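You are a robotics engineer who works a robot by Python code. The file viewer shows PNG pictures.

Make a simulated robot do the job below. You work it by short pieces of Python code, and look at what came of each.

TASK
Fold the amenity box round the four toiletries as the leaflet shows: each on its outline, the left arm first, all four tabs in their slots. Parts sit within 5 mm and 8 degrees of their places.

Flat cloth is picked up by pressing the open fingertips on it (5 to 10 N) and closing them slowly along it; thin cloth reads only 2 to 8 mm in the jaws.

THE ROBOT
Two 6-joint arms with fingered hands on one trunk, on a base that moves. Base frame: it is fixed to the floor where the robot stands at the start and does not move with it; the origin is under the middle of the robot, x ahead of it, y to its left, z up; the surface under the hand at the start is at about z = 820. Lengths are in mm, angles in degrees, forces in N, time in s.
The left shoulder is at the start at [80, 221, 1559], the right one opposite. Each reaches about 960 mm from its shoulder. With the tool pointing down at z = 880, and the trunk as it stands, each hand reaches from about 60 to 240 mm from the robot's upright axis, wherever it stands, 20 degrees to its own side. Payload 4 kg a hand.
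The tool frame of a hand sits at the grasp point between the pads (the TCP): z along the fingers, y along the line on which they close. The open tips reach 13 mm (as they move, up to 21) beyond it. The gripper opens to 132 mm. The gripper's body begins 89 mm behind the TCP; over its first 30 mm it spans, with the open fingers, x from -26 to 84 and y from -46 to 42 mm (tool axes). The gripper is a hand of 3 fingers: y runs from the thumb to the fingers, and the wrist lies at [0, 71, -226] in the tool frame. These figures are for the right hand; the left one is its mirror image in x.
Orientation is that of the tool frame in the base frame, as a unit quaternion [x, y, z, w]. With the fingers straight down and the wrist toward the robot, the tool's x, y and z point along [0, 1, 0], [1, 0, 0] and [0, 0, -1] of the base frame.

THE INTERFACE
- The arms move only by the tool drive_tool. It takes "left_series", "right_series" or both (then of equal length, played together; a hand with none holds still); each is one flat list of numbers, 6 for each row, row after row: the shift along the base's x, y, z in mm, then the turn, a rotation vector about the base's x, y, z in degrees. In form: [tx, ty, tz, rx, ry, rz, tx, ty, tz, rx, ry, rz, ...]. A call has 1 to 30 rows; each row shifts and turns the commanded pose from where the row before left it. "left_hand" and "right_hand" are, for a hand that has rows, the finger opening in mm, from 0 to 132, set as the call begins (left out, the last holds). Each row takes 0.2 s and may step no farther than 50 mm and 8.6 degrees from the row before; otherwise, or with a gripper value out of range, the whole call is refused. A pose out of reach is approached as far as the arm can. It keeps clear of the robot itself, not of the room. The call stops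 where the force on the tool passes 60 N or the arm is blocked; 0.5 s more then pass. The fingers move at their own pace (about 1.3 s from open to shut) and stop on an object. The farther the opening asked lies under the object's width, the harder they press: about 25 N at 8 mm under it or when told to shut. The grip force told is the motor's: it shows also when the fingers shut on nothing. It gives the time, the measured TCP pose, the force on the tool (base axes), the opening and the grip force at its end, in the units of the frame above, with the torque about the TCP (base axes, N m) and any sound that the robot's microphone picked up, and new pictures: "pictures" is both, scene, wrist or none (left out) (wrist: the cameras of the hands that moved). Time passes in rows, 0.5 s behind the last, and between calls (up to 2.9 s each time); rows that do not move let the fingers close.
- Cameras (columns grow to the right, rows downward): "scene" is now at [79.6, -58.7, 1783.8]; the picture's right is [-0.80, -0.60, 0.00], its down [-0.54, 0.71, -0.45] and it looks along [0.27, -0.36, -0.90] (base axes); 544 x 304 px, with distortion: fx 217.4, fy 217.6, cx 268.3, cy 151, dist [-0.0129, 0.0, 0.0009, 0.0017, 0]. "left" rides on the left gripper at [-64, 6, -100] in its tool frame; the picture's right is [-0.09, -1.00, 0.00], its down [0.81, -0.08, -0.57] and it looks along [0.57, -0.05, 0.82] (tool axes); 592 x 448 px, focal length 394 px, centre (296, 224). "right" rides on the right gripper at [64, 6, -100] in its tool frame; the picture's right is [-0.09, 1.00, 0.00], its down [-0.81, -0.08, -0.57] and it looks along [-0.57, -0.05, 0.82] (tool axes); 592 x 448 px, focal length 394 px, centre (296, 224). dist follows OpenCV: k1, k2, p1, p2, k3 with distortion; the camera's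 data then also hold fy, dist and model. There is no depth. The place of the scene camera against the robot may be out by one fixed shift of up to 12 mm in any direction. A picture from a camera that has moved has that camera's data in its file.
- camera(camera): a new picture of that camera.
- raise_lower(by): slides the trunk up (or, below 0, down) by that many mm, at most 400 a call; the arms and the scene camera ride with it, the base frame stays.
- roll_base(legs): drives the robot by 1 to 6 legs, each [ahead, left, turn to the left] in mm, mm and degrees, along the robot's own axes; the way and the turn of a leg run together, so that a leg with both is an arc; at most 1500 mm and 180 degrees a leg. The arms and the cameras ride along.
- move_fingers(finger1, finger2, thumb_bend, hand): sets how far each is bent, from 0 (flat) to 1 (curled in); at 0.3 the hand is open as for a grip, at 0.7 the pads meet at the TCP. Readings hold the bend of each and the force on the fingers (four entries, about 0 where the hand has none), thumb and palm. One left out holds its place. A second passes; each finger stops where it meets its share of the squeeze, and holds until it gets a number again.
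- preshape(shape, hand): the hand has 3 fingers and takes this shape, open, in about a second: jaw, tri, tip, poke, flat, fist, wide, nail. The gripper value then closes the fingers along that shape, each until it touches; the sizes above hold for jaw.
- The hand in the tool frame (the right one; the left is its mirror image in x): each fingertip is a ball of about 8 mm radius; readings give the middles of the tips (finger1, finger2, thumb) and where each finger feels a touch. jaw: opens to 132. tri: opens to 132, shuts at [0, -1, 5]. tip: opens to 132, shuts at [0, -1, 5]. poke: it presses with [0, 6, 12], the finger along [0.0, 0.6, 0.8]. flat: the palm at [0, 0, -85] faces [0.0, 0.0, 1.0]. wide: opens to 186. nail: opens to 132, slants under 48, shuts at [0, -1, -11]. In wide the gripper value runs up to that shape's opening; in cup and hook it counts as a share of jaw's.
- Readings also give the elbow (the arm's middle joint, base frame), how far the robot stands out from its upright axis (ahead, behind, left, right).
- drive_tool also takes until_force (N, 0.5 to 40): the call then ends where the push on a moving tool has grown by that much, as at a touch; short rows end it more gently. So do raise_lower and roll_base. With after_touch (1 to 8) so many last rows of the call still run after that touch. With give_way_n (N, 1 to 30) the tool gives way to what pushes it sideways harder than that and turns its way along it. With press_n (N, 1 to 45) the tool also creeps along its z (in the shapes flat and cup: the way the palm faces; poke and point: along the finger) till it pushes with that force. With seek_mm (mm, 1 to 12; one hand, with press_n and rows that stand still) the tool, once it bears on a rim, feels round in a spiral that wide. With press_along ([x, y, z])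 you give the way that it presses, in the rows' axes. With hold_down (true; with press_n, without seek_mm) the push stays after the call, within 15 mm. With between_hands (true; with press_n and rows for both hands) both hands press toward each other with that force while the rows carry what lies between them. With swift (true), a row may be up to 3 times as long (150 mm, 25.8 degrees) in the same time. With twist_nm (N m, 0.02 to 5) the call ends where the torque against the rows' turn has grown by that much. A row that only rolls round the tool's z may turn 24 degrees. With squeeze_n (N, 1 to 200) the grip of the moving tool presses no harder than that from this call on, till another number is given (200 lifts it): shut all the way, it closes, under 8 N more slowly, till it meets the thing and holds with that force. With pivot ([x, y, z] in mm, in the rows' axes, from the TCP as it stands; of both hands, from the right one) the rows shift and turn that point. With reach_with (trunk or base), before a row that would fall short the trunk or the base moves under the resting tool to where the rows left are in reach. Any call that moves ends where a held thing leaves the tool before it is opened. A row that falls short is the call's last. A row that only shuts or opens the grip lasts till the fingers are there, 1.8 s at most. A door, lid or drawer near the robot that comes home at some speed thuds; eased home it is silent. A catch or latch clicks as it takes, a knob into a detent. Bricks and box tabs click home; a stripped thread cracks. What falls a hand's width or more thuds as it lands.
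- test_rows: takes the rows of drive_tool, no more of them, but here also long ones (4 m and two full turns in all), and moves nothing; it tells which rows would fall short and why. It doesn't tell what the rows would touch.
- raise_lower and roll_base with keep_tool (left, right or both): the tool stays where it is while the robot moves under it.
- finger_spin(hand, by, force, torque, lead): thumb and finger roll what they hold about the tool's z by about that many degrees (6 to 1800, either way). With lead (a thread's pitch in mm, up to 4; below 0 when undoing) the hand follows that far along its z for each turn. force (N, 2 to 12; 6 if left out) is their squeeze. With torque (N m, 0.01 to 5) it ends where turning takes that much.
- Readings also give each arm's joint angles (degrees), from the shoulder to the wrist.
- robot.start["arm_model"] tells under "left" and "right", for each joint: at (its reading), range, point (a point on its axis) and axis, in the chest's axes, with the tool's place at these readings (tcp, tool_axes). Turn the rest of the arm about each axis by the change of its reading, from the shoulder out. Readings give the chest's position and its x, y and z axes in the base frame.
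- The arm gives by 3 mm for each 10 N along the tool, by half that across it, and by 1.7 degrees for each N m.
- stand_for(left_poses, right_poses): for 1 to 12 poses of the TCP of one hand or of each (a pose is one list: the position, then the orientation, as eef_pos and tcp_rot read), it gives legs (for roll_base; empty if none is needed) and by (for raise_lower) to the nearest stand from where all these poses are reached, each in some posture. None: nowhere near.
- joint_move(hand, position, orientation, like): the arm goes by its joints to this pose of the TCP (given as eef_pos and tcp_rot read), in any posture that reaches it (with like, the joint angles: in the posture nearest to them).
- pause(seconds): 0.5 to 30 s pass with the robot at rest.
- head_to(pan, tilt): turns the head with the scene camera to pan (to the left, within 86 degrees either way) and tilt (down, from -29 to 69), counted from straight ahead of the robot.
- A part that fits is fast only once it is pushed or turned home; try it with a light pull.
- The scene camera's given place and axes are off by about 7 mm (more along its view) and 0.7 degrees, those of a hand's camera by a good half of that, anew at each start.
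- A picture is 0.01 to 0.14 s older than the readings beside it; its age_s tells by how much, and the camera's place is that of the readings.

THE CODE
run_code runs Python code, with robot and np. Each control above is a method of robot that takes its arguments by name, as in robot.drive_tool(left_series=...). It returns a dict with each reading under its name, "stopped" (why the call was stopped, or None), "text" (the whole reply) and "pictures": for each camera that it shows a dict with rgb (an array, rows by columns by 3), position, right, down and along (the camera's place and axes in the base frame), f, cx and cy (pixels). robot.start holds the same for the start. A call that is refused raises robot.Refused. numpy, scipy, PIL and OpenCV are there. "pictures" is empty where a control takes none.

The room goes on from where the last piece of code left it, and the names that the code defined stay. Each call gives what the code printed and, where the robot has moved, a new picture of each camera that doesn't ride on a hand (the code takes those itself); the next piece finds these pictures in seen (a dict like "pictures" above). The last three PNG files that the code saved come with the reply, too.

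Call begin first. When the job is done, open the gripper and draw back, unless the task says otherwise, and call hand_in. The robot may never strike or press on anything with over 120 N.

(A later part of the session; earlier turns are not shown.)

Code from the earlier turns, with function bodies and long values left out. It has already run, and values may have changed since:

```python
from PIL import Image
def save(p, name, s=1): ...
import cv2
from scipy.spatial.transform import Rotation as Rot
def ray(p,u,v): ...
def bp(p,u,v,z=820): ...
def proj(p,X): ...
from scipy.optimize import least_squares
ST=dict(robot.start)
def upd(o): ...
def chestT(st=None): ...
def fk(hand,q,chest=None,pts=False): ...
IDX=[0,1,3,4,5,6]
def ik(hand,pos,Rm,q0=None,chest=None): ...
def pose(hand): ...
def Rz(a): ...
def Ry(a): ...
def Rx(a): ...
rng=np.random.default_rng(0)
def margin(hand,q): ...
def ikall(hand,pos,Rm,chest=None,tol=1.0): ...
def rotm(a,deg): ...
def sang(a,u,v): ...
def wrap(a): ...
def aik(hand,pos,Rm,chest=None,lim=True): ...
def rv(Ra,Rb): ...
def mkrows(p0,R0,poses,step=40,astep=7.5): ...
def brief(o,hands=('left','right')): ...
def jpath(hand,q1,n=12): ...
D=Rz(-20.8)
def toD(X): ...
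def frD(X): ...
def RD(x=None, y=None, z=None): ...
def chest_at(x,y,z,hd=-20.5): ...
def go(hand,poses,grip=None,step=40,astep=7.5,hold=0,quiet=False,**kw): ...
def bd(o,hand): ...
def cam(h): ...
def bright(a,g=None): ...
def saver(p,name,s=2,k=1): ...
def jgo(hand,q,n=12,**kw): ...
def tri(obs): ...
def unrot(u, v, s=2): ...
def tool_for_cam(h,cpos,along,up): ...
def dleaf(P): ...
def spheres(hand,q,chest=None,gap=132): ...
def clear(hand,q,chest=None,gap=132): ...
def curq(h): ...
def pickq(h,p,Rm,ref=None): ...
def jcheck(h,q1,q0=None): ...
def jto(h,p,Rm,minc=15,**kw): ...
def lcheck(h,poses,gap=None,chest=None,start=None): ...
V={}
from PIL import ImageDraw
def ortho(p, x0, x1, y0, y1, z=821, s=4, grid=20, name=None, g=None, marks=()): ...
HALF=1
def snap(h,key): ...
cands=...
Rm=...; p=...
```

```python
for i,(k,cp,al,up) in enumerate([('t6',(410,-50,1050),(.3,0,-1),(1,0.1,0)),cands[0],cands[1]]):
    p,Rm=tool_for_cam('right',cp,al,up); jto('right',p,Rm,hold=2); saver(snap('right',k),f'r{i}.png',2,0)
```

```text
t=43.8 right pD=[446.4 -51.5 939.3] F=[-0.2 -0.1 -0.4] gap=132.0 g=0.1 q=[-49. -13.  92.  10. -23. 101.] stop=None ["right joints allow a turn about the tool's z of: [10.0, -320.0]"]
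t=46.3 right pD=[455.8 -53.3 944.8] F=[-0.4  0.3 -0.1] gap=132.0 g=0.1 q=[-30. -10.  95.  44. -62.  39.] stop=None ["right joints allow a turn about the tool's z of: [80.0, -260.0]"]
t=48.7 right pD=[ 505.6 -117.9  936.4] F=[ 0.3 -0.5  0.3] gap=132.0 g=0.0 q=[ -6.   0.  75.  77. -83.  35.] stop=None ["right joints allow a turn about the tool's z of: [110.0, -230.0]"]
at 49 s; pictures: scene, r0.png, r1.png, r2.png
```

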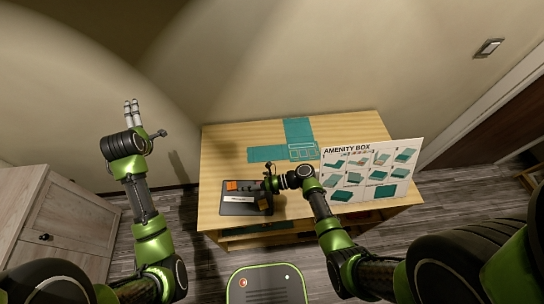

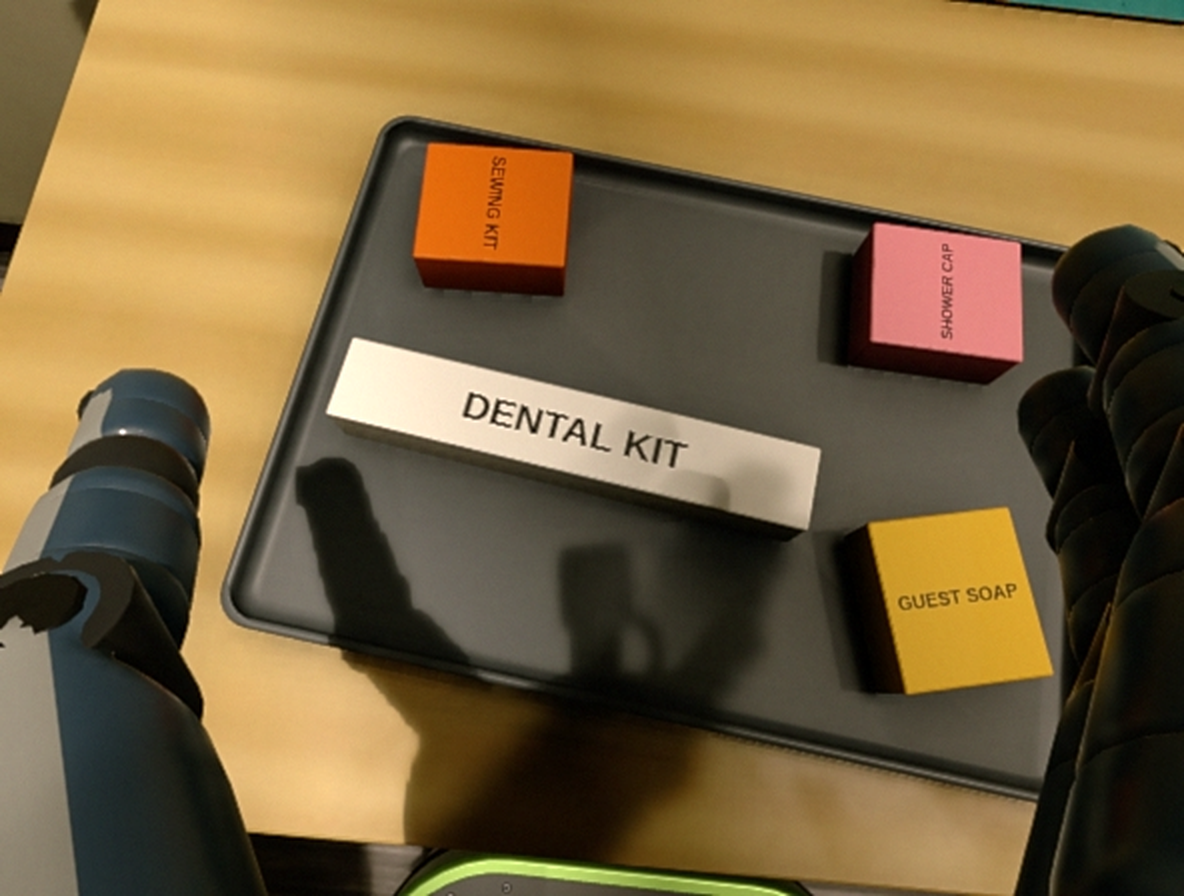

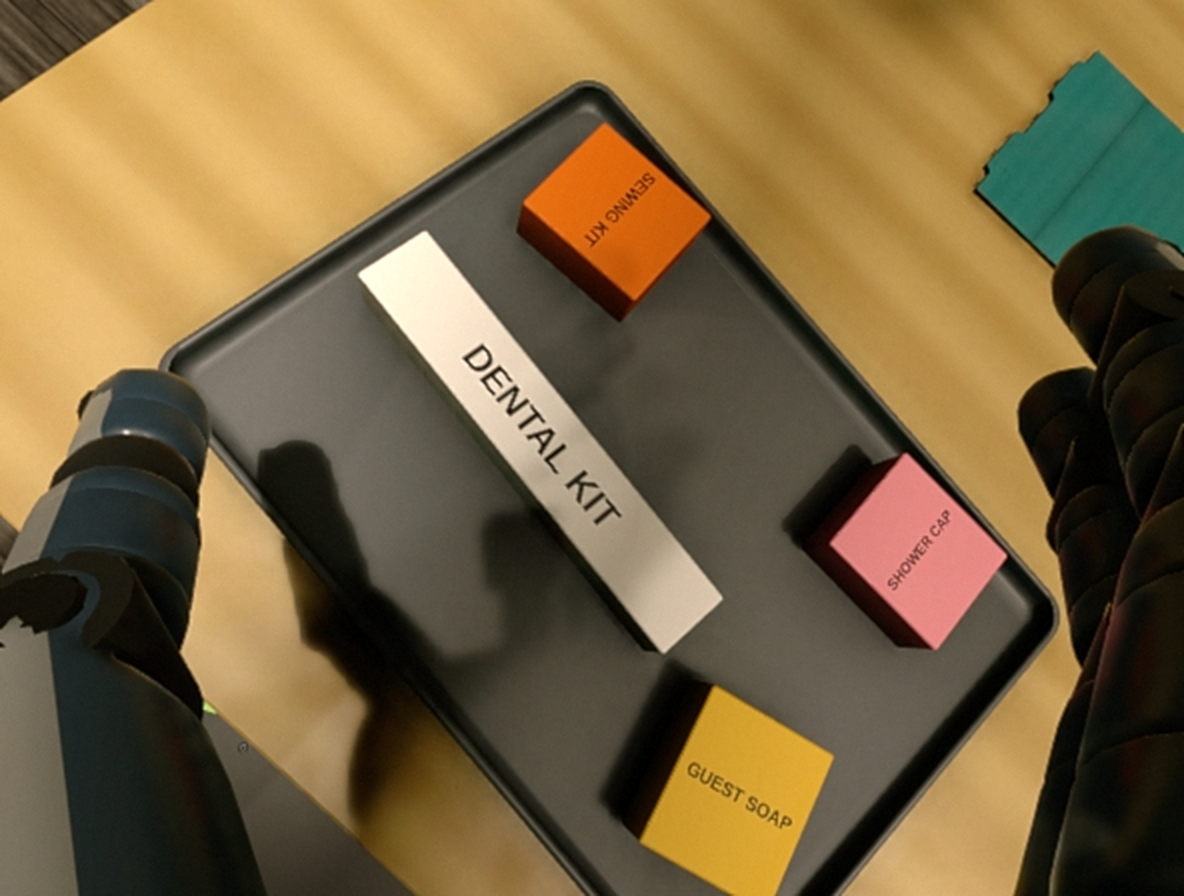

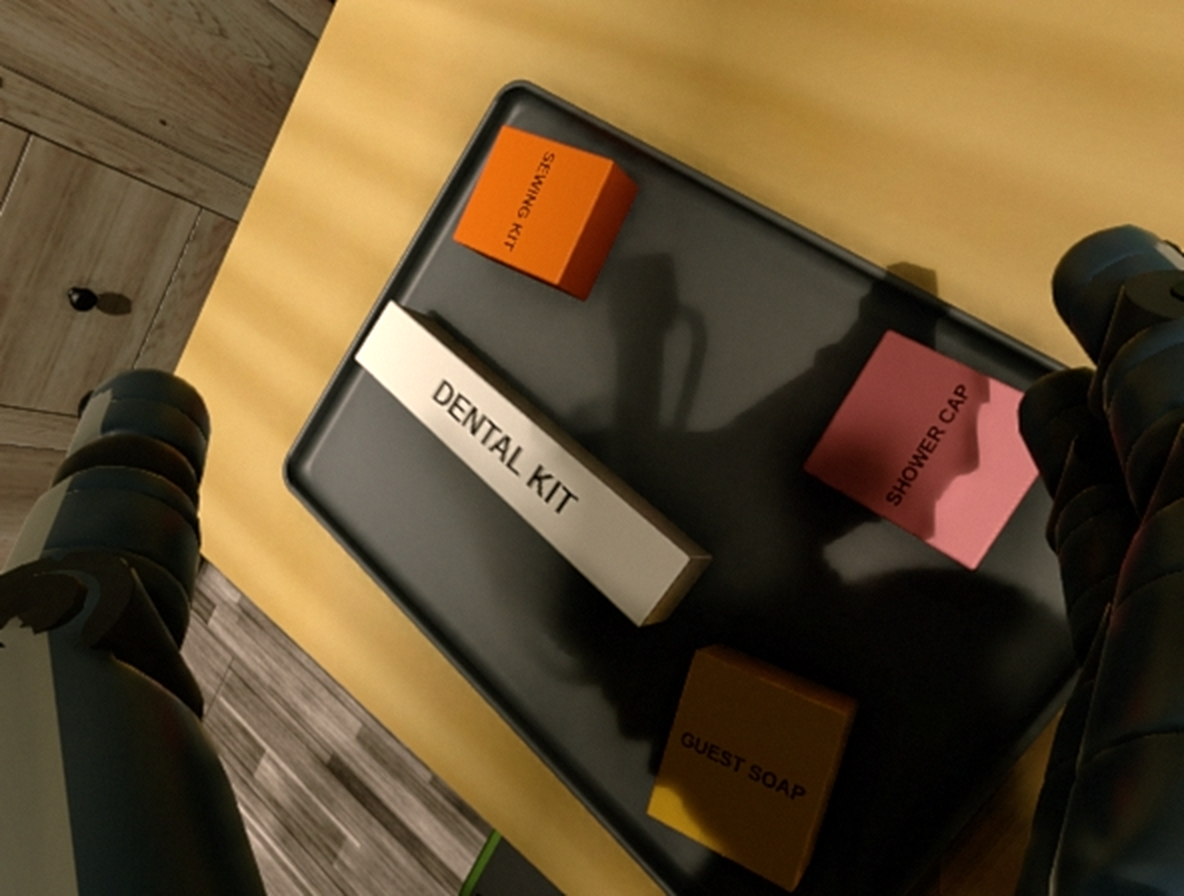

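```python
OBS={'orange':{'t':[(370,290),(494,246),(533,358),(407,401)],'t6':[(428,143),(573,153),(567,268),(414,258)],'t2':[(603,123),(711,216),(628,293),(523,203)],'t3':[(503,126),(614,159),(558,285),(455,239)]},
'pink':{'t':[(773,204),(900,171),(929,286),(803,319)],'t6':[(875,223),(1020,241),(1022,363),(870,342)],'t2':[(905,453),(1007,557),(935,649),(829,543)],'t3':[(889,330),None,(975,570),(805,467)]},
'yellow':{'t':[(844,472),(947,416),(1012,530),(910,586)],'t6':[(867,522),(1007,507),(1053,674),(906,694)],'t2':[(714,685),(833,757),None,(640,843)],'t3':[None,None,(792,890),(648,811)]},
'white':{'t':[(395,489),(792,428),(802,496),(406,557)],'t6':[(353,338),(820,449),(808,529),(327,414)],'t2':[(427,230),(723,598),(663,653),(358,273)],'t3':[(392,301),(691,557),(640,626),(355,356)]}}
def corr(c,x):
    Rc=np.array([c['right'],c['down'],c['along']]).T; c2=dict(c)
    c2['position']=c['position']+Rc@x[:3]; R2=Rc@Rot.from_rotvec(np.radians(x[3:6])).as_matrix()
    c2['right'],c2['down'],c2['along']=R2.T; return c2
def pts_for(x):
    cs={k:corr(V[k],x) for k in('t','t6','t2','t3')}; res=[]; out={}
    for n,ob in OBS.items():
        P=[]
        for i in range(4):
            o=[(cs[k],v[i][0]/2,v[i][1]/2) for k,v in ob.items() if v[i]]
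            X=tri(o); P.append(toD(X))
            for c,u,v in o: res+=list(proj(c,X)[0]-[u,v])
        out[n]=np.array(P)
    return np.array(res),out
r0,P0=pts_for(np.zeros(6)); print('rms',r0.std())
s=least_squares(lambda x:np.r_[pts_for(x)[0]/0.6,x[:3]/3,x[3:]/0.35],np.zeros(6)); r1,P1=pts_for(s.x); print(np.round(s.x,2).tolist(),r1.std(),np.round(np.sqrt(np.diag(np.linalg.inv(s.jac.T@s.jac))),2).tolist())
for n in P0:
    for P in (P0[n],P1[n]):
        e=(P[1]-P[0]+P[2]-P[3])/2; f=(P[0]-P[3]+P[1]-P[2])/2
        print(n,P.mean(0),'len y %.1f x %.1f'%(np.linalg.norm(e),np.linalg.norm(f)),'ang %.1f %.1f'%(np.degrees(np.arctan2(e[1],e[0]))+90,np.degrees(np.arctan2(f[1],f[0]))),P[:,2])
for k in('t','t6','t2','t3'):
    c=V[k]; p,Rm=c['tcp']; print(k,Rm.T@(c['position']-p))
```

```text
rms 1.9552692603273227
[-6.09, 1.22, -12.39, -0.07, 0.52, -0.06] 0.8142234739378432 [0.77, 0.71, 1.63, 0.14, 0.16, 0.25]
orange [544.1 -13.3 842.2] len y 44.3 x 39.1 ang 2.4 1.7 [842.6 842.8 842.2 841.4]
orange [544.4  -8.3 843.4] len y 46.2 x 40.9 ang 2.6 1.7 [843.9 844.  843.2 842.5]
pink [ 529.9 -149.7  843.3] len y 43.7 x 38.6 ang -3.1 -1.5 [843.2 845.1 842.6 842.3]
pink [ 530.4 -152.   843.3] len y 46.9 x 41.5 ang -1.9 -2.5 [843.9 843.  843.2 843. ]
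yellow [ 439.7 -149.6  843.6] len y 39.0 x 44.5 ang 11.8 14.4 [845.4 845.5 841.6 841.9]
yellow [ 435.6 -152.3  842.3] len y 41.2 x 46.7 ang 12.2 11.4 [840.8 841.7 843.7 843.1]
white [475.2 -44.5 842.3] len y 135.2 x 23.3 ang -8.1 -8.0 [842.  842.5 842.5 842.4]
white [472.2 -41.1 843.4] len y 141.5 x 24.4 ang -8.1 -8.0 [843.1 843.5 843.6 843.5]
t [ 64.2   6.1 -98.7]
t6 [ 62.4   4.3 -98.4]
t2 [ 66.    6.6 -98.5]
t3 [ 64.1   6.3 -97.2]
at 49 s; pictures: none, as the robot has not moved
```

```python
NOM={'right':(np.array([64,6,-100.]),np.array([[-0.092,0.996,0],[-0.815,-0.076,-0.574],[-0.572,-0.052,0.819]]).T),
     'left':(np.array([-64,6,-100.]),np.array([[-0.092,-0.996,0],[0.815,-0.076,-0.574],[0.572,-0.052,0.819]]).T)}
for k in('t','t6','t2','t3'):
    c=V[k]; p,Rm=c['tcp']; Rc=np.array([c['right'],c['down'],c['along']]).T
    print(k,np.round(rv(NOM['right'][1],Rm.T@Rc),2).tolist())
def toolcam(h,x=np.zeros(6)):
    t,Rc=NOM[h]; return corr(dict(position=t,right=Rc[:,0],down=Rc[:,1],along=Rc[:,2],f=393.7,cx=296,cy=224),x)
c=V['t6']; s3=3
I=Image.fromarray(bright(c['rgb'],2.5)).resize((592*s3,448*s3),Image.LANCZOS); d=ImageDraw.Draw(I)
for x,col in((np.zeros(6),'red'),(s.x,'cyan')):
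    tc=toolcam('right',x)
    for t in c['tips']:
        sp=rng.normal(size=(3000,3)); sp=t+8*sp/np.linalg.norm(sp,axis=1)[:,None]
        uv=(proj(tc,sp)*s3).astype(np.float32); hull=cv2.convexHull(uv)[:,0]
        d.line([tuple(a) for a in hull]+[tuple(hull[0])],fill=col)
W=Image.new('RGB',(1000,600)); W.paste(I.crop((0,400,500,1000)),(0,0)); W.paste(I.crop((1276,250,1776,850)),(500,0)); W.save('tips.png'); print(c['tips'])
```

```text
t [-0.06, -0.16, 0.1]
t6 [-0.03, 0.04, 0.04]
t2 [-0.14, -0.16, -0.0]
t3 [0.06, -0.07, -0.03]
[[ 12.8  74.1   4.7]
 [-12.   73.9   5.3]
 [ -0.3 -75.1   4. ]]
at 49 s; pictures: tips.png
```

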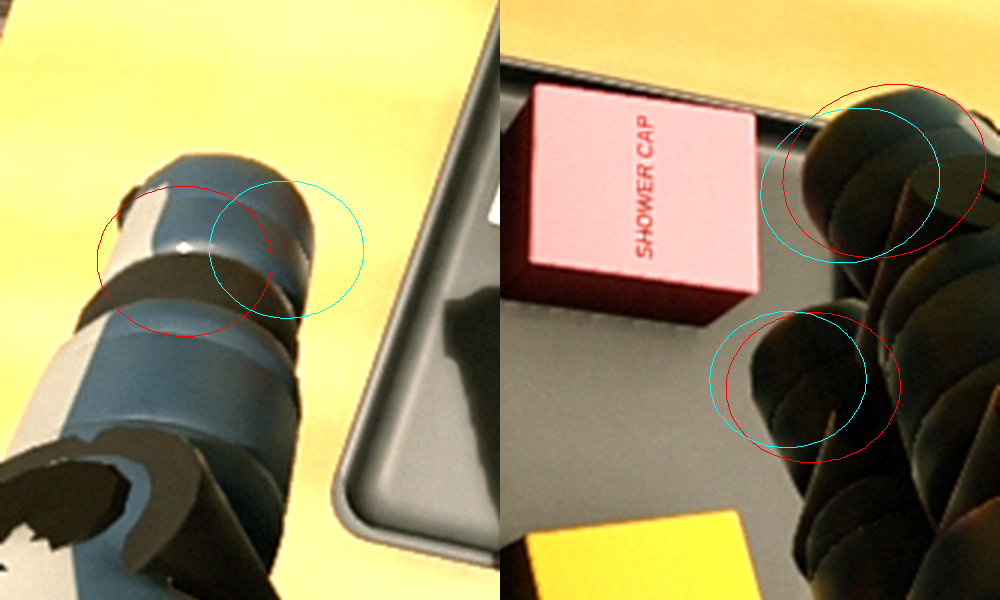

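```python
def fromtcp(c,h='right'):
    p,Rm=c['tcp']; t,Rc=NOM[h]; c2=dict(c); c2['position']=p+Rm@t; c2['right'],c2['down'],c2['along']=(Rm@Rc).T; return c2
def pts_gen(cs):
    res=[]; out={}
    for n,ob in OBS.items():
        P=[]
        for i in range(4):
            o=[(cs[k],v[i][0]/2,v[i][1]/2) for k,v in ob.items() if v[i]]
            X=tri(o); P.append(toD(X))
            for c,u,v in o: res+=list(proj(c,X)[0]-[u,v])
        out[n]=np.array(P)
    return np.array(res),out
KS=('t','t6','t2','t3')
def report(P1):
  for n,P in P1.items():
    e=(P[1]-P[0]+P[2]-P[3])/2; f=(P[0]-P[3]+P[1]-P[2])/2
    print('  ',n,P.mean(0),'len y %.1f x %.1f'%(np.linalg.norm(e),np.linalg.norm(f)),'ang %.1f %.1f'%(np.degrees(np.arctan2(e[1],e[0]))+90,np.degrees(np.arctan2(f[1],f[0]))),P[:,2])
for src in('cam','tcp'):
    base={k:(V[k] if src=='cam' else fromtcp(V[k])) for k in KS}
    for free in(0,1):
        def f(x):
            cs={k:corr(base[k],x[:6]+free*x[6+6*i:12+6*i]) for i,k in enumerate(KS)}
            r,P=pts_gen(cs); f.P=P; f.r=r
            return np.r_[r/0.5,x[:3]/2.5,x[3:6]/0.3,(x[6:].reshape(4,6)/[1,1,1,.15,.15,.15]).ravel()]
        s=least_squares(f,np.zeros(30)); f(s.x); print(src,free,np.round(s.x[:6],2).tolist(),'rms %.2f cost %.1f'%(f.r.std(),s.cost))
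        if free: print(np.round(s.x[6:].reshape(4,6),2).tolist()); report(f.P)
```

```text
cam 0 [-6.11, 1.23, -12.41, -0.07, 0.52, -0.06] rms 0.81 cost 176.0
cam 1 [-4.59, 1.87, -0.41, 0.19, 0.29, -0.1] rms 0.55 cost 77.9
[[-0.22, 0.42, 0.35, -0.05, 0.04, -0.08], [-0.34, -0.98, -0.98, -0.06, 0.02, 0.02], [-0.26, 0.87, 1.25, 0.08, 0.01, -0.0], [0.09, -0.01, -0.68, 0.08, -0.0, 0.04]]
   orange [542.5 -10.1 841.8] len y 44.3 x 39.4 ang 2.6 1.9 [842.3 842.2 841.7 841.2]
   pink [ 529.1 -147.8  841.5] len y 44.7 x 39.8 ang -2.1 -2.3 [841.8 841.6 841.2 841.2]
   yellow [ 438.2 -147.7  841.7] len y 39.4 x 44.5 ang 12.2 12.5 [841.3 841.6 842.2 841.7]
   white [473.2 -41.7 842.1] len y 135.4 x 23.4 ang -8.0 -7.8 [841.9 841.9 842.1 842.5]
tcp 0 [-9.21, 2.32, 0.44, -0.06, 1.83, -0.66] rms 0.88 cost 216.9
tcp 1 [-3.14, 1.54, -0.1, 0.06, 0.37, -0.08] rms 0.57 cost 85.1
[[0.31, 0.01, 0.19, -0.03, 0.1, -0.02], [-0.97, -0.28, 0.06, -0.09, -0.03, 0.0], [0.27, 0.69, 0.18, 0.08, 0.06, 0.01], [-0.1, -0.17, -0.45, 0.06, -0.04, -0.02]]
   orange [541.8 -12.6 842.5] len y 44.3 x 39.4 ang 2.6 1.9 [842.9 842.9 842.5 841.9]
   pink [ 528.5 -150.2  842.5] len y 44.6 x 39.7 ang -2.1 -2.2 [842.7 842.7 842.3 842.2]
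   yellow [ 437.7 -150.1  843.1] len y 39.3 x 44.4 ang 12.3 12.8 [842.8 843.2 843.5 842.9]
   white [472.7 -44.2 843. ] len y 135.3 x 23.4 ang -8.0 -7.8 [842.6 842.9 843.2 843.1]
at 49 s; pictures: none, as the robot has not moved
```

```python
CX={'right':np.array([-3.9,1.7,-0.3,0.12,0.33,-0.1]),'left':np.zeros(6)}
def fix(c,h='right'):
    c2=dict(c)
    if 'tcp' in c:
        t=fromtcp(c,h); c2['position']=(c['position']+t['position'])/2
    return corr(c2,CX[h])
def snap(h,key=None):
    c=cam(h); c['tcp']=pose(h); c['hand']=h; c['tips']=np.array(ST[h+'_fingertips'])
    if key: V[key]=c
    return fix(c,h)
# item heights from bottom corners
def drop(c,X,u,v):
    zs=np.arange(800,845,.1); P=frD(np.c_[np.full_like(zs,X[0]),np.full_like(zs,X[1]),zs]); e=np.linalg.norm(proj(c,P)-[u/2,v/2],axis=1); return zs[e.argmin()],e.min()
cs={k:fix(V[k]) for k in KS}; r_,IT=pts_gen(cs); report(IT)
print(drop(cs['t3'],IT['orange'][1],638,186),drop(cs['t3'],IT['orange'][2],584,301),drop(cs['t6'],IT['orange'][2],563,297),drop(cs['t3'],IT['white'][1],711,559),drop(cs['t6'],IT['pink'][2],988,384),drop(cs['t6'],IT['pink'][3],846,363))
p,Rm=pose('right')
o=upd(robot.preshape(shape='nail',hand='right')); print(o['right_fingertips'],o['right_finger_gap'])
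ims2=[]
for g in (70,45,20,0):
    o=upd(robot.drive_tool(right_series=[0]*6,right_hand=g)); print(g,o['right_fingertips'],o['right_finger_gap'],o['right_bend']); ims2.append(bright(cam('right')['rgb'],2.2))
save(np.vstack([np.hstack(ims2[:2]),np.hstack(ims2[2:])]),'n.png',1.2)
```

```text
   orange [542.  -11.5 842.2] len y 44.3 x 39.3 ang 2.6 1.9 [842.6 842.7 842.1 841.5]
   pink [ 528.6 -149.1  842.3] len y 44.7 x 39.8 ang -1.9 -2.4 [842.7 842.2 842.2 842. ]
   yellow [ 437.8 -148.9  842.4] len y 39.3 x 44.6 ang 12.2 12.6 [842.1 842.6 842.8 842.3]
   white [472.9 -43.  842.5] len y 135.5 x 23.4 ang -8.0 -7.9 [842.1 842.5 842.7 842.5]
(np.float64(823.9000000000054), np.float64(1.261166058432843)) (np.float64(823.5000000000053), np.float64(0.9697025630642908)) (np.float64(822.9000000000052), np.float64(0.9328300638451782)) (np.float64(825.9000000000059), np.float64(1.5884131817087517)) (np.float64(823.7000000000054), np.float64(0.3969643669705975)) (np.float64(823.8000000000054), np.float64(1.2817574473630426))
[[12.8, 74.1, 4.7], [-12.0, 73.9, 5.3], [-0.3, -75.1, 4.0]] 132.0
70 [[12.3, 43.1, 4.1], [-11.3, 43.1, 3.9], [0.4, -45.5, 1.8]] 70.1 [0.49, 0.49, 0.48]
45 [[11.8, 29.8, -11.9], [-11.7, 29.8, -11.0], [0.5, -30.9, -12.4]] 44.1 [0.6, 0.6, 0.48]
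20 [[12.2, 17.2, -11.0], [-11.8, 17.2, -11.3], [-0.3, -16.9, -11.9]] 19.0 [0.7, 0.7, 0.49]
0 [[12.3, 0.9, -12.9], [-11.6, 1.4, -12.4], [0.0, -1.4, -17.0]] 0.0 [0.78, 0.78, 0.63]
at 55 s; pictures: scene, n.png
```

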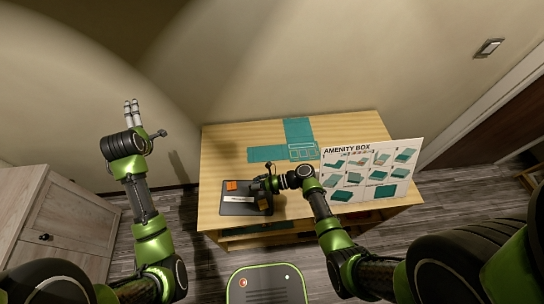

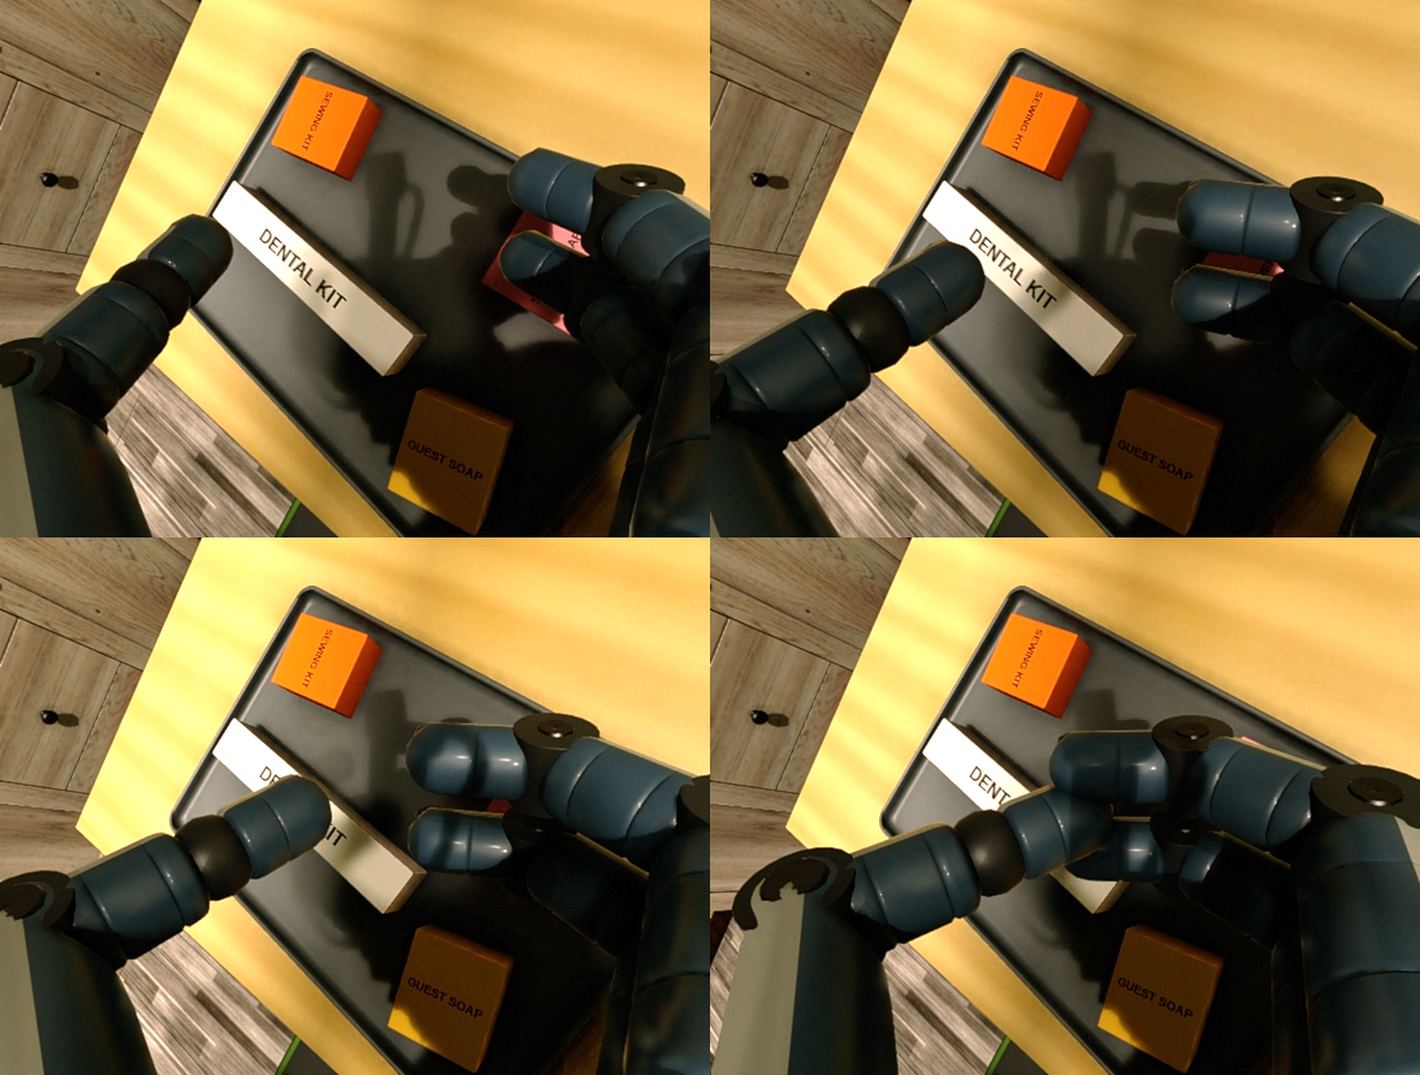

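```python
def selfclear(ql,qr,chest=None,gl=132,gr=132):
    a=spheres('left',ql,chest,gl); b=spheres('right',qr,chest,gr)
    return (np.linalg.norm(a[:,None,:3]-b[None,:,:3],axis=2)-a[:,None,3]-b[None,:,3]).min()
Rr=RD(y=[-1,0,0],z=[0,0,-1]); 
for yaw in (-60,-45,-30):
    Rr=D@Rz(yaw)@D.T@RD(y=[-1,0,0],z=[0,0,-1]); pr=frD([540,-110,990]); sr=aik('right',pr,Rr); print(yaw,sr,[jcheck('right',q) for q in sr])
    ax=toD(Rr[:,0]); tgt=toD(pr)+[0,0,12]
    for up in [(0,0,1),(0,0,-1),(-1,0,1),(1,0,1),(-1,0,-1),(1,0,-1),(1,0,0),(-1,0,0)]:
        p,Rm=tool_for_cam('left',tgt-ax*190,ax,up); s=aik('left',p,Rm)
        if s and sr: print('   ',up,toD(p),[np.round(q[IDX]).tolist() for q in s],jcheck('left',s[-1]),selfclear(s[0],sr[0],gr=40))
```

```text
-60 [array([-35.8,  20.5,   0. ,  74.8, 139.9,  97.9,  91.2]), array([-35.8,  20.5,   0. ,  74.8, -40.1, -97.9, -88.8])] [array([ 42.7, 233.9, 109.6]), array([ 42.7, 360.3, 104.6])]
-45 [array([-35.8,  17.4,   0. ,  79.3, 140.7,  89.3,  78.7]), array([ -35.8,   17.4,    0. ,   79.3,  -39.3,  -89.3, -101.3])] [array([ 42.7, 240.8, 109.6]), array([ 42.7, 360.3, 109.6])]
-30 [array([-35.1,  14.5,   0. ,  83.3, 143.8,  80.7,  65.7]), array([ -35.1,   14.5,    0. ,   83.3,  -36.2,  -80.7, -114.3])] [array([ 42.7, 247.6, 109.6]), array([ 42.7, 358.3, 109.6])]
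    (0, 0, -1) [576.8 -49.7 997.6] [[6.0, 26.0, 50.0, -111.0, 77.0, -37.0], [6.0, 26.0, 50.0, 69.0, -77.0, 143.0]] [308.9 233.6 144.6] 68.21735025747486
    (1, 0, -1) [579.  -51.  999.8] [[10.0, 23.0, 41.0, -80.0, 86.0, -82.0], [10.0, 23.0, 41.0, 100.0, -86.0, 98.0]] [320.4 249.5 106.9] 54.897552606524414
at 55 s; pictures: none, as the robot has not moved
```

```python
def jtoq(h,q,pR=None,minc=15,**kw):
    c=jcheck(h,q); assert c.min()>minc,('clearance',c)
    oh='left' if h=='right' else 'right'; q0=curq(h)
    sc=min(selfclear(*((q0+(q-q0)*s,curq(oh)) if h=='left' else (curq(oh),q0+(q-q0)*s)),gl=ST['left_finger_gap'],gr=ST['right_finger_gap']) for s in np.linspace(0,1,15))
    assert sc>minc,('self',sc)
    n=max(2,int(np.abs(q-q0).max()/6)); P=jpath(h,q,n)
    if pR is not None: P[-1]=pR
    return go(h,P,step=50,astep=8.5,**kw)
def jto(h,p,Rm,branch=None,**kw):
    s=aik(h,p,Rm); assert s,'no ik'
    if branch is not None: s=[q for q in s if np.sign(q[5])==branch]; assert s,'no ik in branch'
    q=min(s,key=lambda q:np.abs(q-curq(h)).sum())
    return jtoq(h,q,(p,Rm),**kw)
upd(robot.drive_tool(right_series=[0]*6,right_hand=40))
Rr=D@Rz(-30)@D.T@RD(y=[-1,0,0],z=[0,0,-1]); pr=frD([540,-110,990])
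jto('right',pr,Rr,branch=-1,hold=2)
ax=toD(Rr[:,0]); tgt=toD(pr)+[0,0,12]
p,Rm=tool_for_cam('left',tgt-ax*300,ax,(0,0,-1)); print(aik('left',p,Rm))
jto('left',p,Rm,branch=-1,hold=2)
c=snap('left'); saver(c,'l.png',2,2)
```

```text
t=69.2 right pD=[ 541.5 -108.1  989.5] F=[ 0.5 -0.7  0.5] gap=39.9 g=0.1 q=[ -36.   14.   84.  -36.  -81. -114.] stop=None ["right joints allow a turn about the tool's z of: [60.0, -50.0]"]
[]
Traceback (most recent call last):
  File "code27", line 20, in <module>
    jto('left',p,Rm,branch=-1,hold=2)
    ~~~^^^^^^^^^^^^^^^^^^^^^^^^^^^^^^
  File "code27", line 11, in jto
    s=aik(h,p,Rm); assert s,'no ik'
                          ^
AssertionError: no ik
at 69 s; pictures: scene
```

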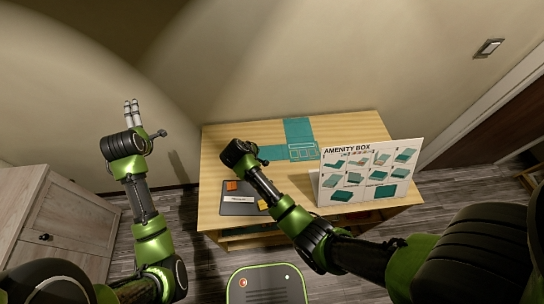

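```python
for dd in (250,230,210,190):
    p,Rm=tool_for_cam('left',tgt-ax*dd,ax,(0,0,-1)); print(dd,aik('left',p,Rm))
p,Rm=tool_for_cam('left',tgt-ax*230,ax,(0,0,-1))
jto('left',p,Rm,branch=-1,hold=2)
c=snap('left'); saver(c,'l.png',2,2)
```

```text
250 [array([  10.7,   36.6,    0. ,   32. , -110.7,   78.9,  -46.3]), array([ 10.7,  36.6,   0. ,  32. ,  69.3, -78.9, 133.7])]
230 [array([   9.1,   32.3,    0. ,   39.8, -110.9,   78.7,  -42.5]), array([  9.1,  32.3,   0. ,  39.8,  69.1, -78.7, 137.5])]
210 [array([   7.4,   28.8,    0. ,   45.6, -111. ,   78.1,  -39.6]), array([  7.4,  28.8,   0. ,  45.6,  69. , -78.1, 140.4])]
190 [array([   5.7,   25.9,    0. ,   50.3, -111.1,   77.2,  -37.2]), array([  5.7,  25.9,   0. ,  50.3,  68.9, -77.2, 142.8])]
t=76.4 left pD=[597.8 -17.  997.7] F=[ 0.8 -0.6 -0.3] gap=131.8 g=0.1 q=[  9.  31.  42.  69. -79. 138.] stop=None ["left joints allow a turn about the tool's z of: [20.0, -20.0]"]
at 76 s; pictures: scene, l.png
```

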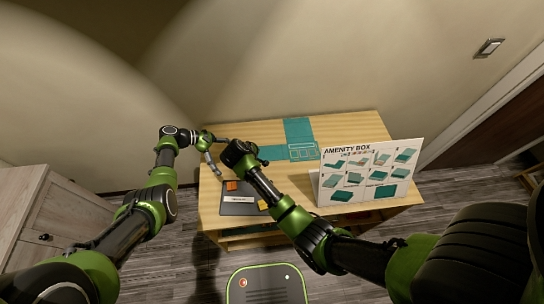

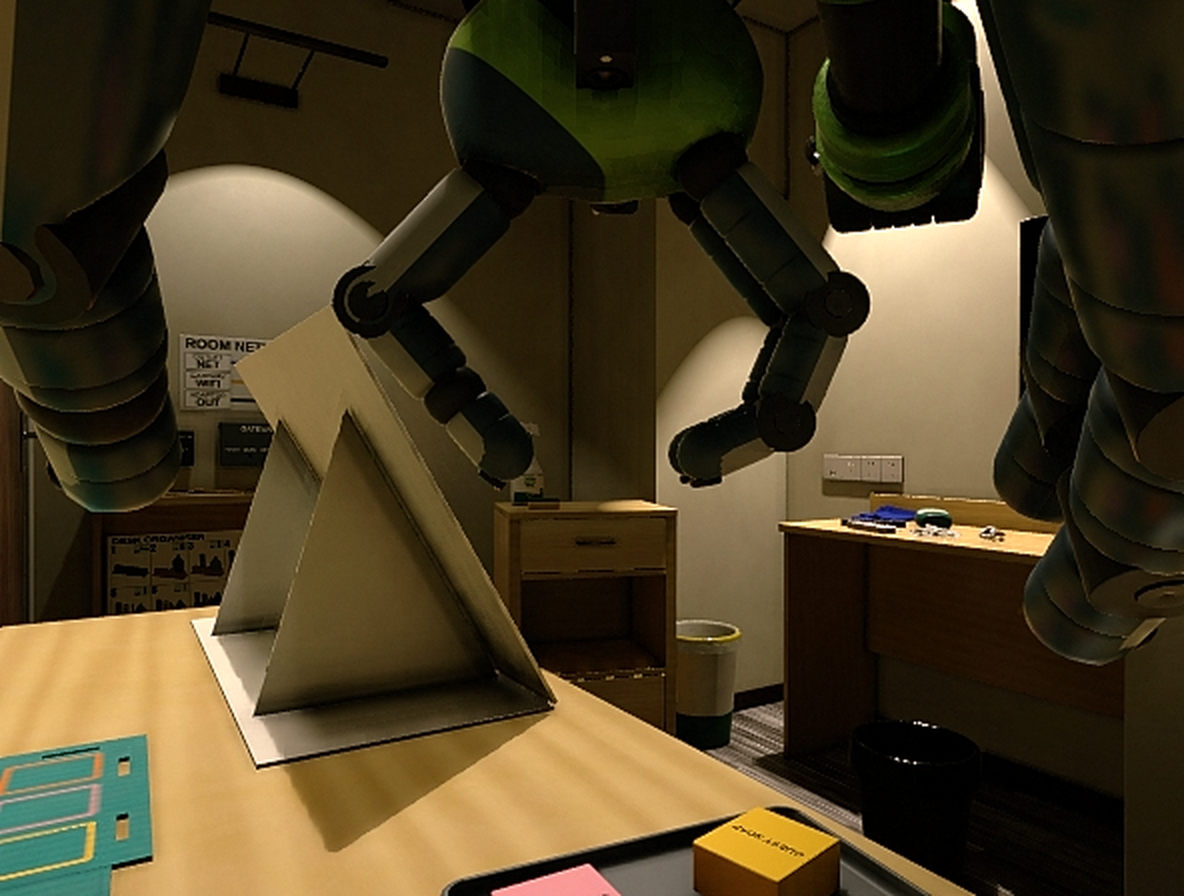

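```python
p,Rm=tool_for_cam('left',tgt-ax*175+[0,0,-12],ax,(0,0,-1)); go('left',[(p,Rm)],hold=2)
c=snap('left')
def sideview(c,name,xoff=0,s=10,y0=-55,y1=55,z0=-40,z1=15,g=5):
    p,Rm=pose('right'); ys=y0+np.arange((y1-y0)*s)/s; zs=z0+np.arange((z1-z0)*s)/s
    Zz,Y=np.meshgrid(zs,ys,indexing='ij'); P=np.stack([np.full_like(Y,xoff),Y,Zz],-1).reshape(-1,3)@Rm.T+p
    uv=proj(c,P).reshape(Y.shape+(2,)).astype(np.float32); im=cv2.remap(c['rgb'],uv[...,0]-.5,uv[...,1]-.5,cv2.INTER_CUBIC)
    I=Image.fromarray((255*(im/255.)**0.45).astype(np.uint8)); d=ImageDraw.Draw(I)
    for y in range(y0,y1,5):
        for z in range(z0,z1,5): d.point(((y-y0)*s,(z-z0)*s),fill='red')
    for t in ST['right_fingertips']: d.ellipse([(t[1]-8-y0)*s,(t[2]-8-z0)*s,(t[1]+8-y0)*s,(t[2]+8-z0)*s],outline='yellow')
    I.save(name)
sideview(c,'n1.png',-6); print(ST['right_fingertips'])
upd(robot.drive_tool(right_series=[0]*6,right_hand=20)); c=snap('left'); sideview(c,'n2.png',-6); print(ST['right_fingertips'])
```

```text
t=77.4 left pD=[572.8 -61.4 987.5] F=[ 0.1 -0.2 -0.4] gap=131.8 g=0.1 q=[  4.  24.  51.  69. -76. 142.] stop=None ["left joints allow a turn about the tool's z of: [30.0, -20.0]"]
[[11.9, 28.8, -10.9], [-11.8, 27.9, -11.5], [-0.3, -29.3, -12.7]]
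[[12.0, 16.5, -11.4], [-12.0, 16.5, -11.6], [0.5, -17.0, -14.1]]
at 79 s; pictures: scene, n1.png, n2.png
```

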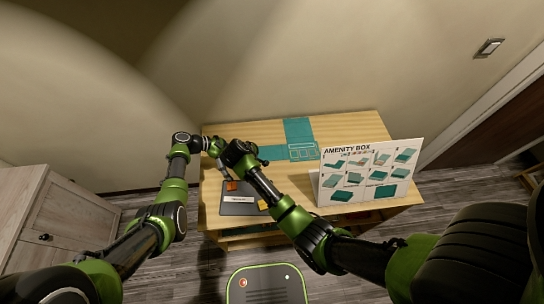

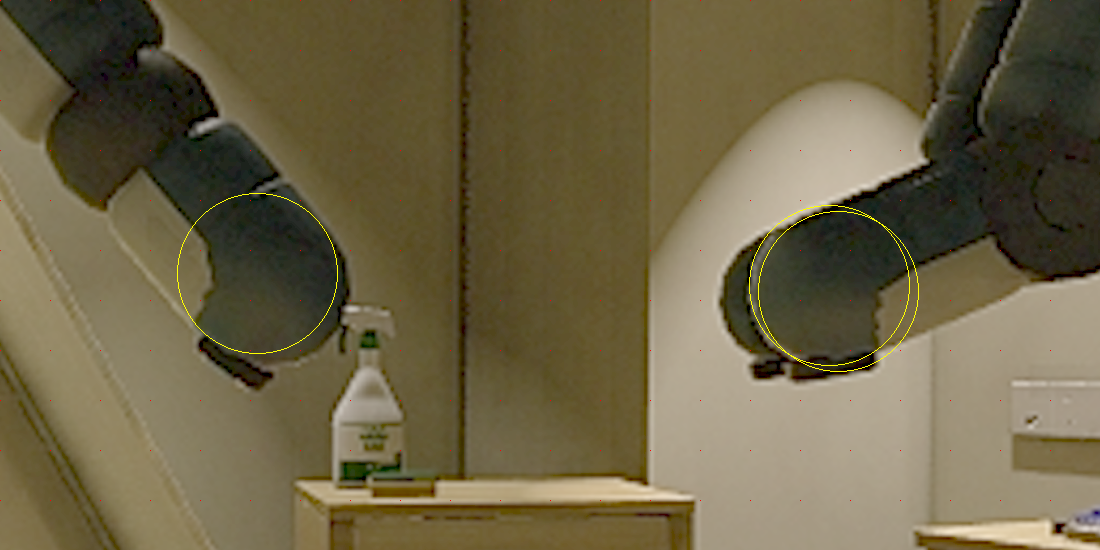

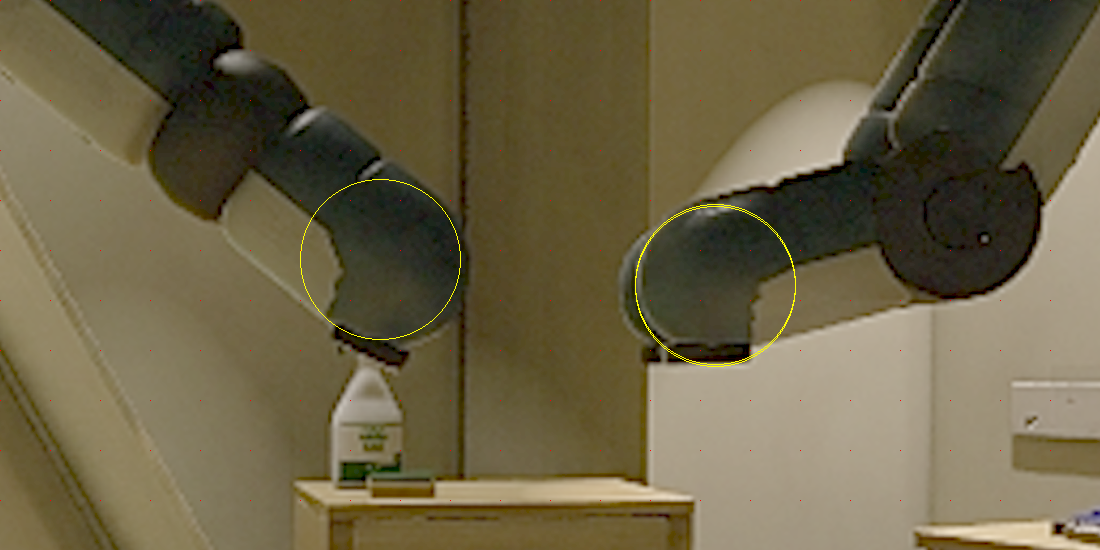

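```python
p,Rm=tool_for_cam('left',tgt-ax*245,ax,(0,0,-1)); go('left',[(p,Rm)])
upd(robot.preshape(shape='jaw',hand='right'))
Rr=D@Rz(-10)@D.T@RD(y=[-1,0,0],z=[0.5,0,-1]); pr=frD([680,-230,1030]); print(aik('right',pr,Rr))
jto('right',pr,Rr,branch=-1)
LC=[('l1',(480,-60,1080),(0,0,-1),(1,0.3,0)),('l2',(420,-40,1050),(.3,-.15,-1),(1,-0.9,0)),('l3',(500,30,1040),(-.1,-.5,-1),(1,-0.3,0)),('l4',(470,-110,1060),(0.1,.15,-1),(0.3,1,0))]
for k,cp,al,up in LC:
    p,Rm=tool_for_cam('left',cp,al,up); s=aik('left',p,Rm); print(k,toD(p),[np.round(q[IDX]).tolist() for q in s],[selfclear(q,curq('right')) for q in s])
```

```text
t=79.7 left pD=[602.8  -5.4 997.4] F=[-0.2  0.8  0.4] gap=131.8 g=0.0 q=[ 10.  32.  40.  69. -80. 137.] stop=None ["left joints allow a turn about the tool's z of: [10.0, -30.0]"]
[array([-18.6,  10.4,   0. ,  86.5, 138.1,  41.3,  46.4]), array([ -18.6,   10.4,    0. ,   86.5,  -41.9,  -41.3, -133.6])]
t=82.5 right pD=[ 678.2 -229.7 1027.2] F=[0.8 0.5 0.3] gap=131.9 g=0.0 q=[ -19.   10.   87.  -43.  -41. -133.] stop=None ["right joints allow a turn about the tool's z of: [330.0, -20.0]"]
l1 [484.8 -60.4 960.6] [[-26.0, -15.0, 105.0, -163.0, 44.0, -73.0], [-26.0, -15.0, 105.0, 17.0, -44.0, 107.0]] [np.float64(93.02372251681987), np.float64(93.08388221583593)]
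l2 [455.9 -61.2 938. ] [[1.0, -15.0, 94.0, -124.0, 83.0, -170.0], [1.0, -15.0, 94.0, 56.0, -83.0, 10.0]] [np.float64(149.85323708159754), np.float64(149.94703290693602)]
l3 [493.2 -25.9 934.6] [[10.0, -6.0, 83.0, -106.0, 87.0, -140.0], [10.0, -6.0, 83.0, 74.0, -87.0, 40.0]] [np.float64(167.01453814645), np.float64(167.10786336127018)]
l4 [484.6 -88.7 943.4] [[-49.0, 6.0, 76.0, 123.0, 68.0, 27.0], [-49.0, 6.0, 76.0, -57.0, -68.0, -153.0]] [np.float64(-9.109634762031149), np.float64(-9.177207348300456)]
at 82 s; pictures: scene
```

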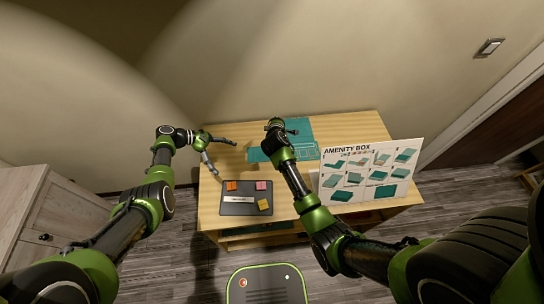

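```python
def overlay(c,polys,name,s=2,k=0):
    I=Image.fromarray(bright(c['rgb'])).resize((592*s,448*s),Image.LANCZOS); d=ImageDraw.Draw(I)
    for P in polys:
        uv=proj(c,frD(P))*s; d.line([tuple(a) for a in uv]+[tuple(uv[0])],fill='cyan')
    I.save(name)
for i,(k,cp,al,up) in enumerate([LC[2],LC[1],LC[0]]):
    p,Rm=tool_for_cam('left',cp,al,up); jto('left',p,Rm,branch=-1,hold=2); overlay(snap('left',k),IT.values(),f'l{i}.png')
```

```text
t=86.8 left pD=[490.5 -23.5 932.4] F=[ 0.3 -0.1  0.1] gap=131.8 g=0.2 q=[ 11.  -7.  83.  73. -88.  39.] stop=None ["left joints allow a turn about the tool's z of: [230.0, -110.0]"]
t=88.9 left pD=[456.7 -61.3 937.5] F=[ 0.2 -0.8  0.7] gap=131.8 g=0.1 q=[  1. -15.  94.  56. -83.  10.] stop=None ["left joints allow a turn about the tool's z of: [200.0, -120.0]"]
t=92.7 left pD=[484.9 -60.  962.6] F=[0.4 0.1 0.1] gap=131.8 g=0.0 q=[-26. -16. 106.  17. -44. 107.] stop=None ["left joints allow a turn about the tool's z of: [310.0, -20.0]"]
at 93 s; pictures: scene, l0.png, l1.png, l2.png
```

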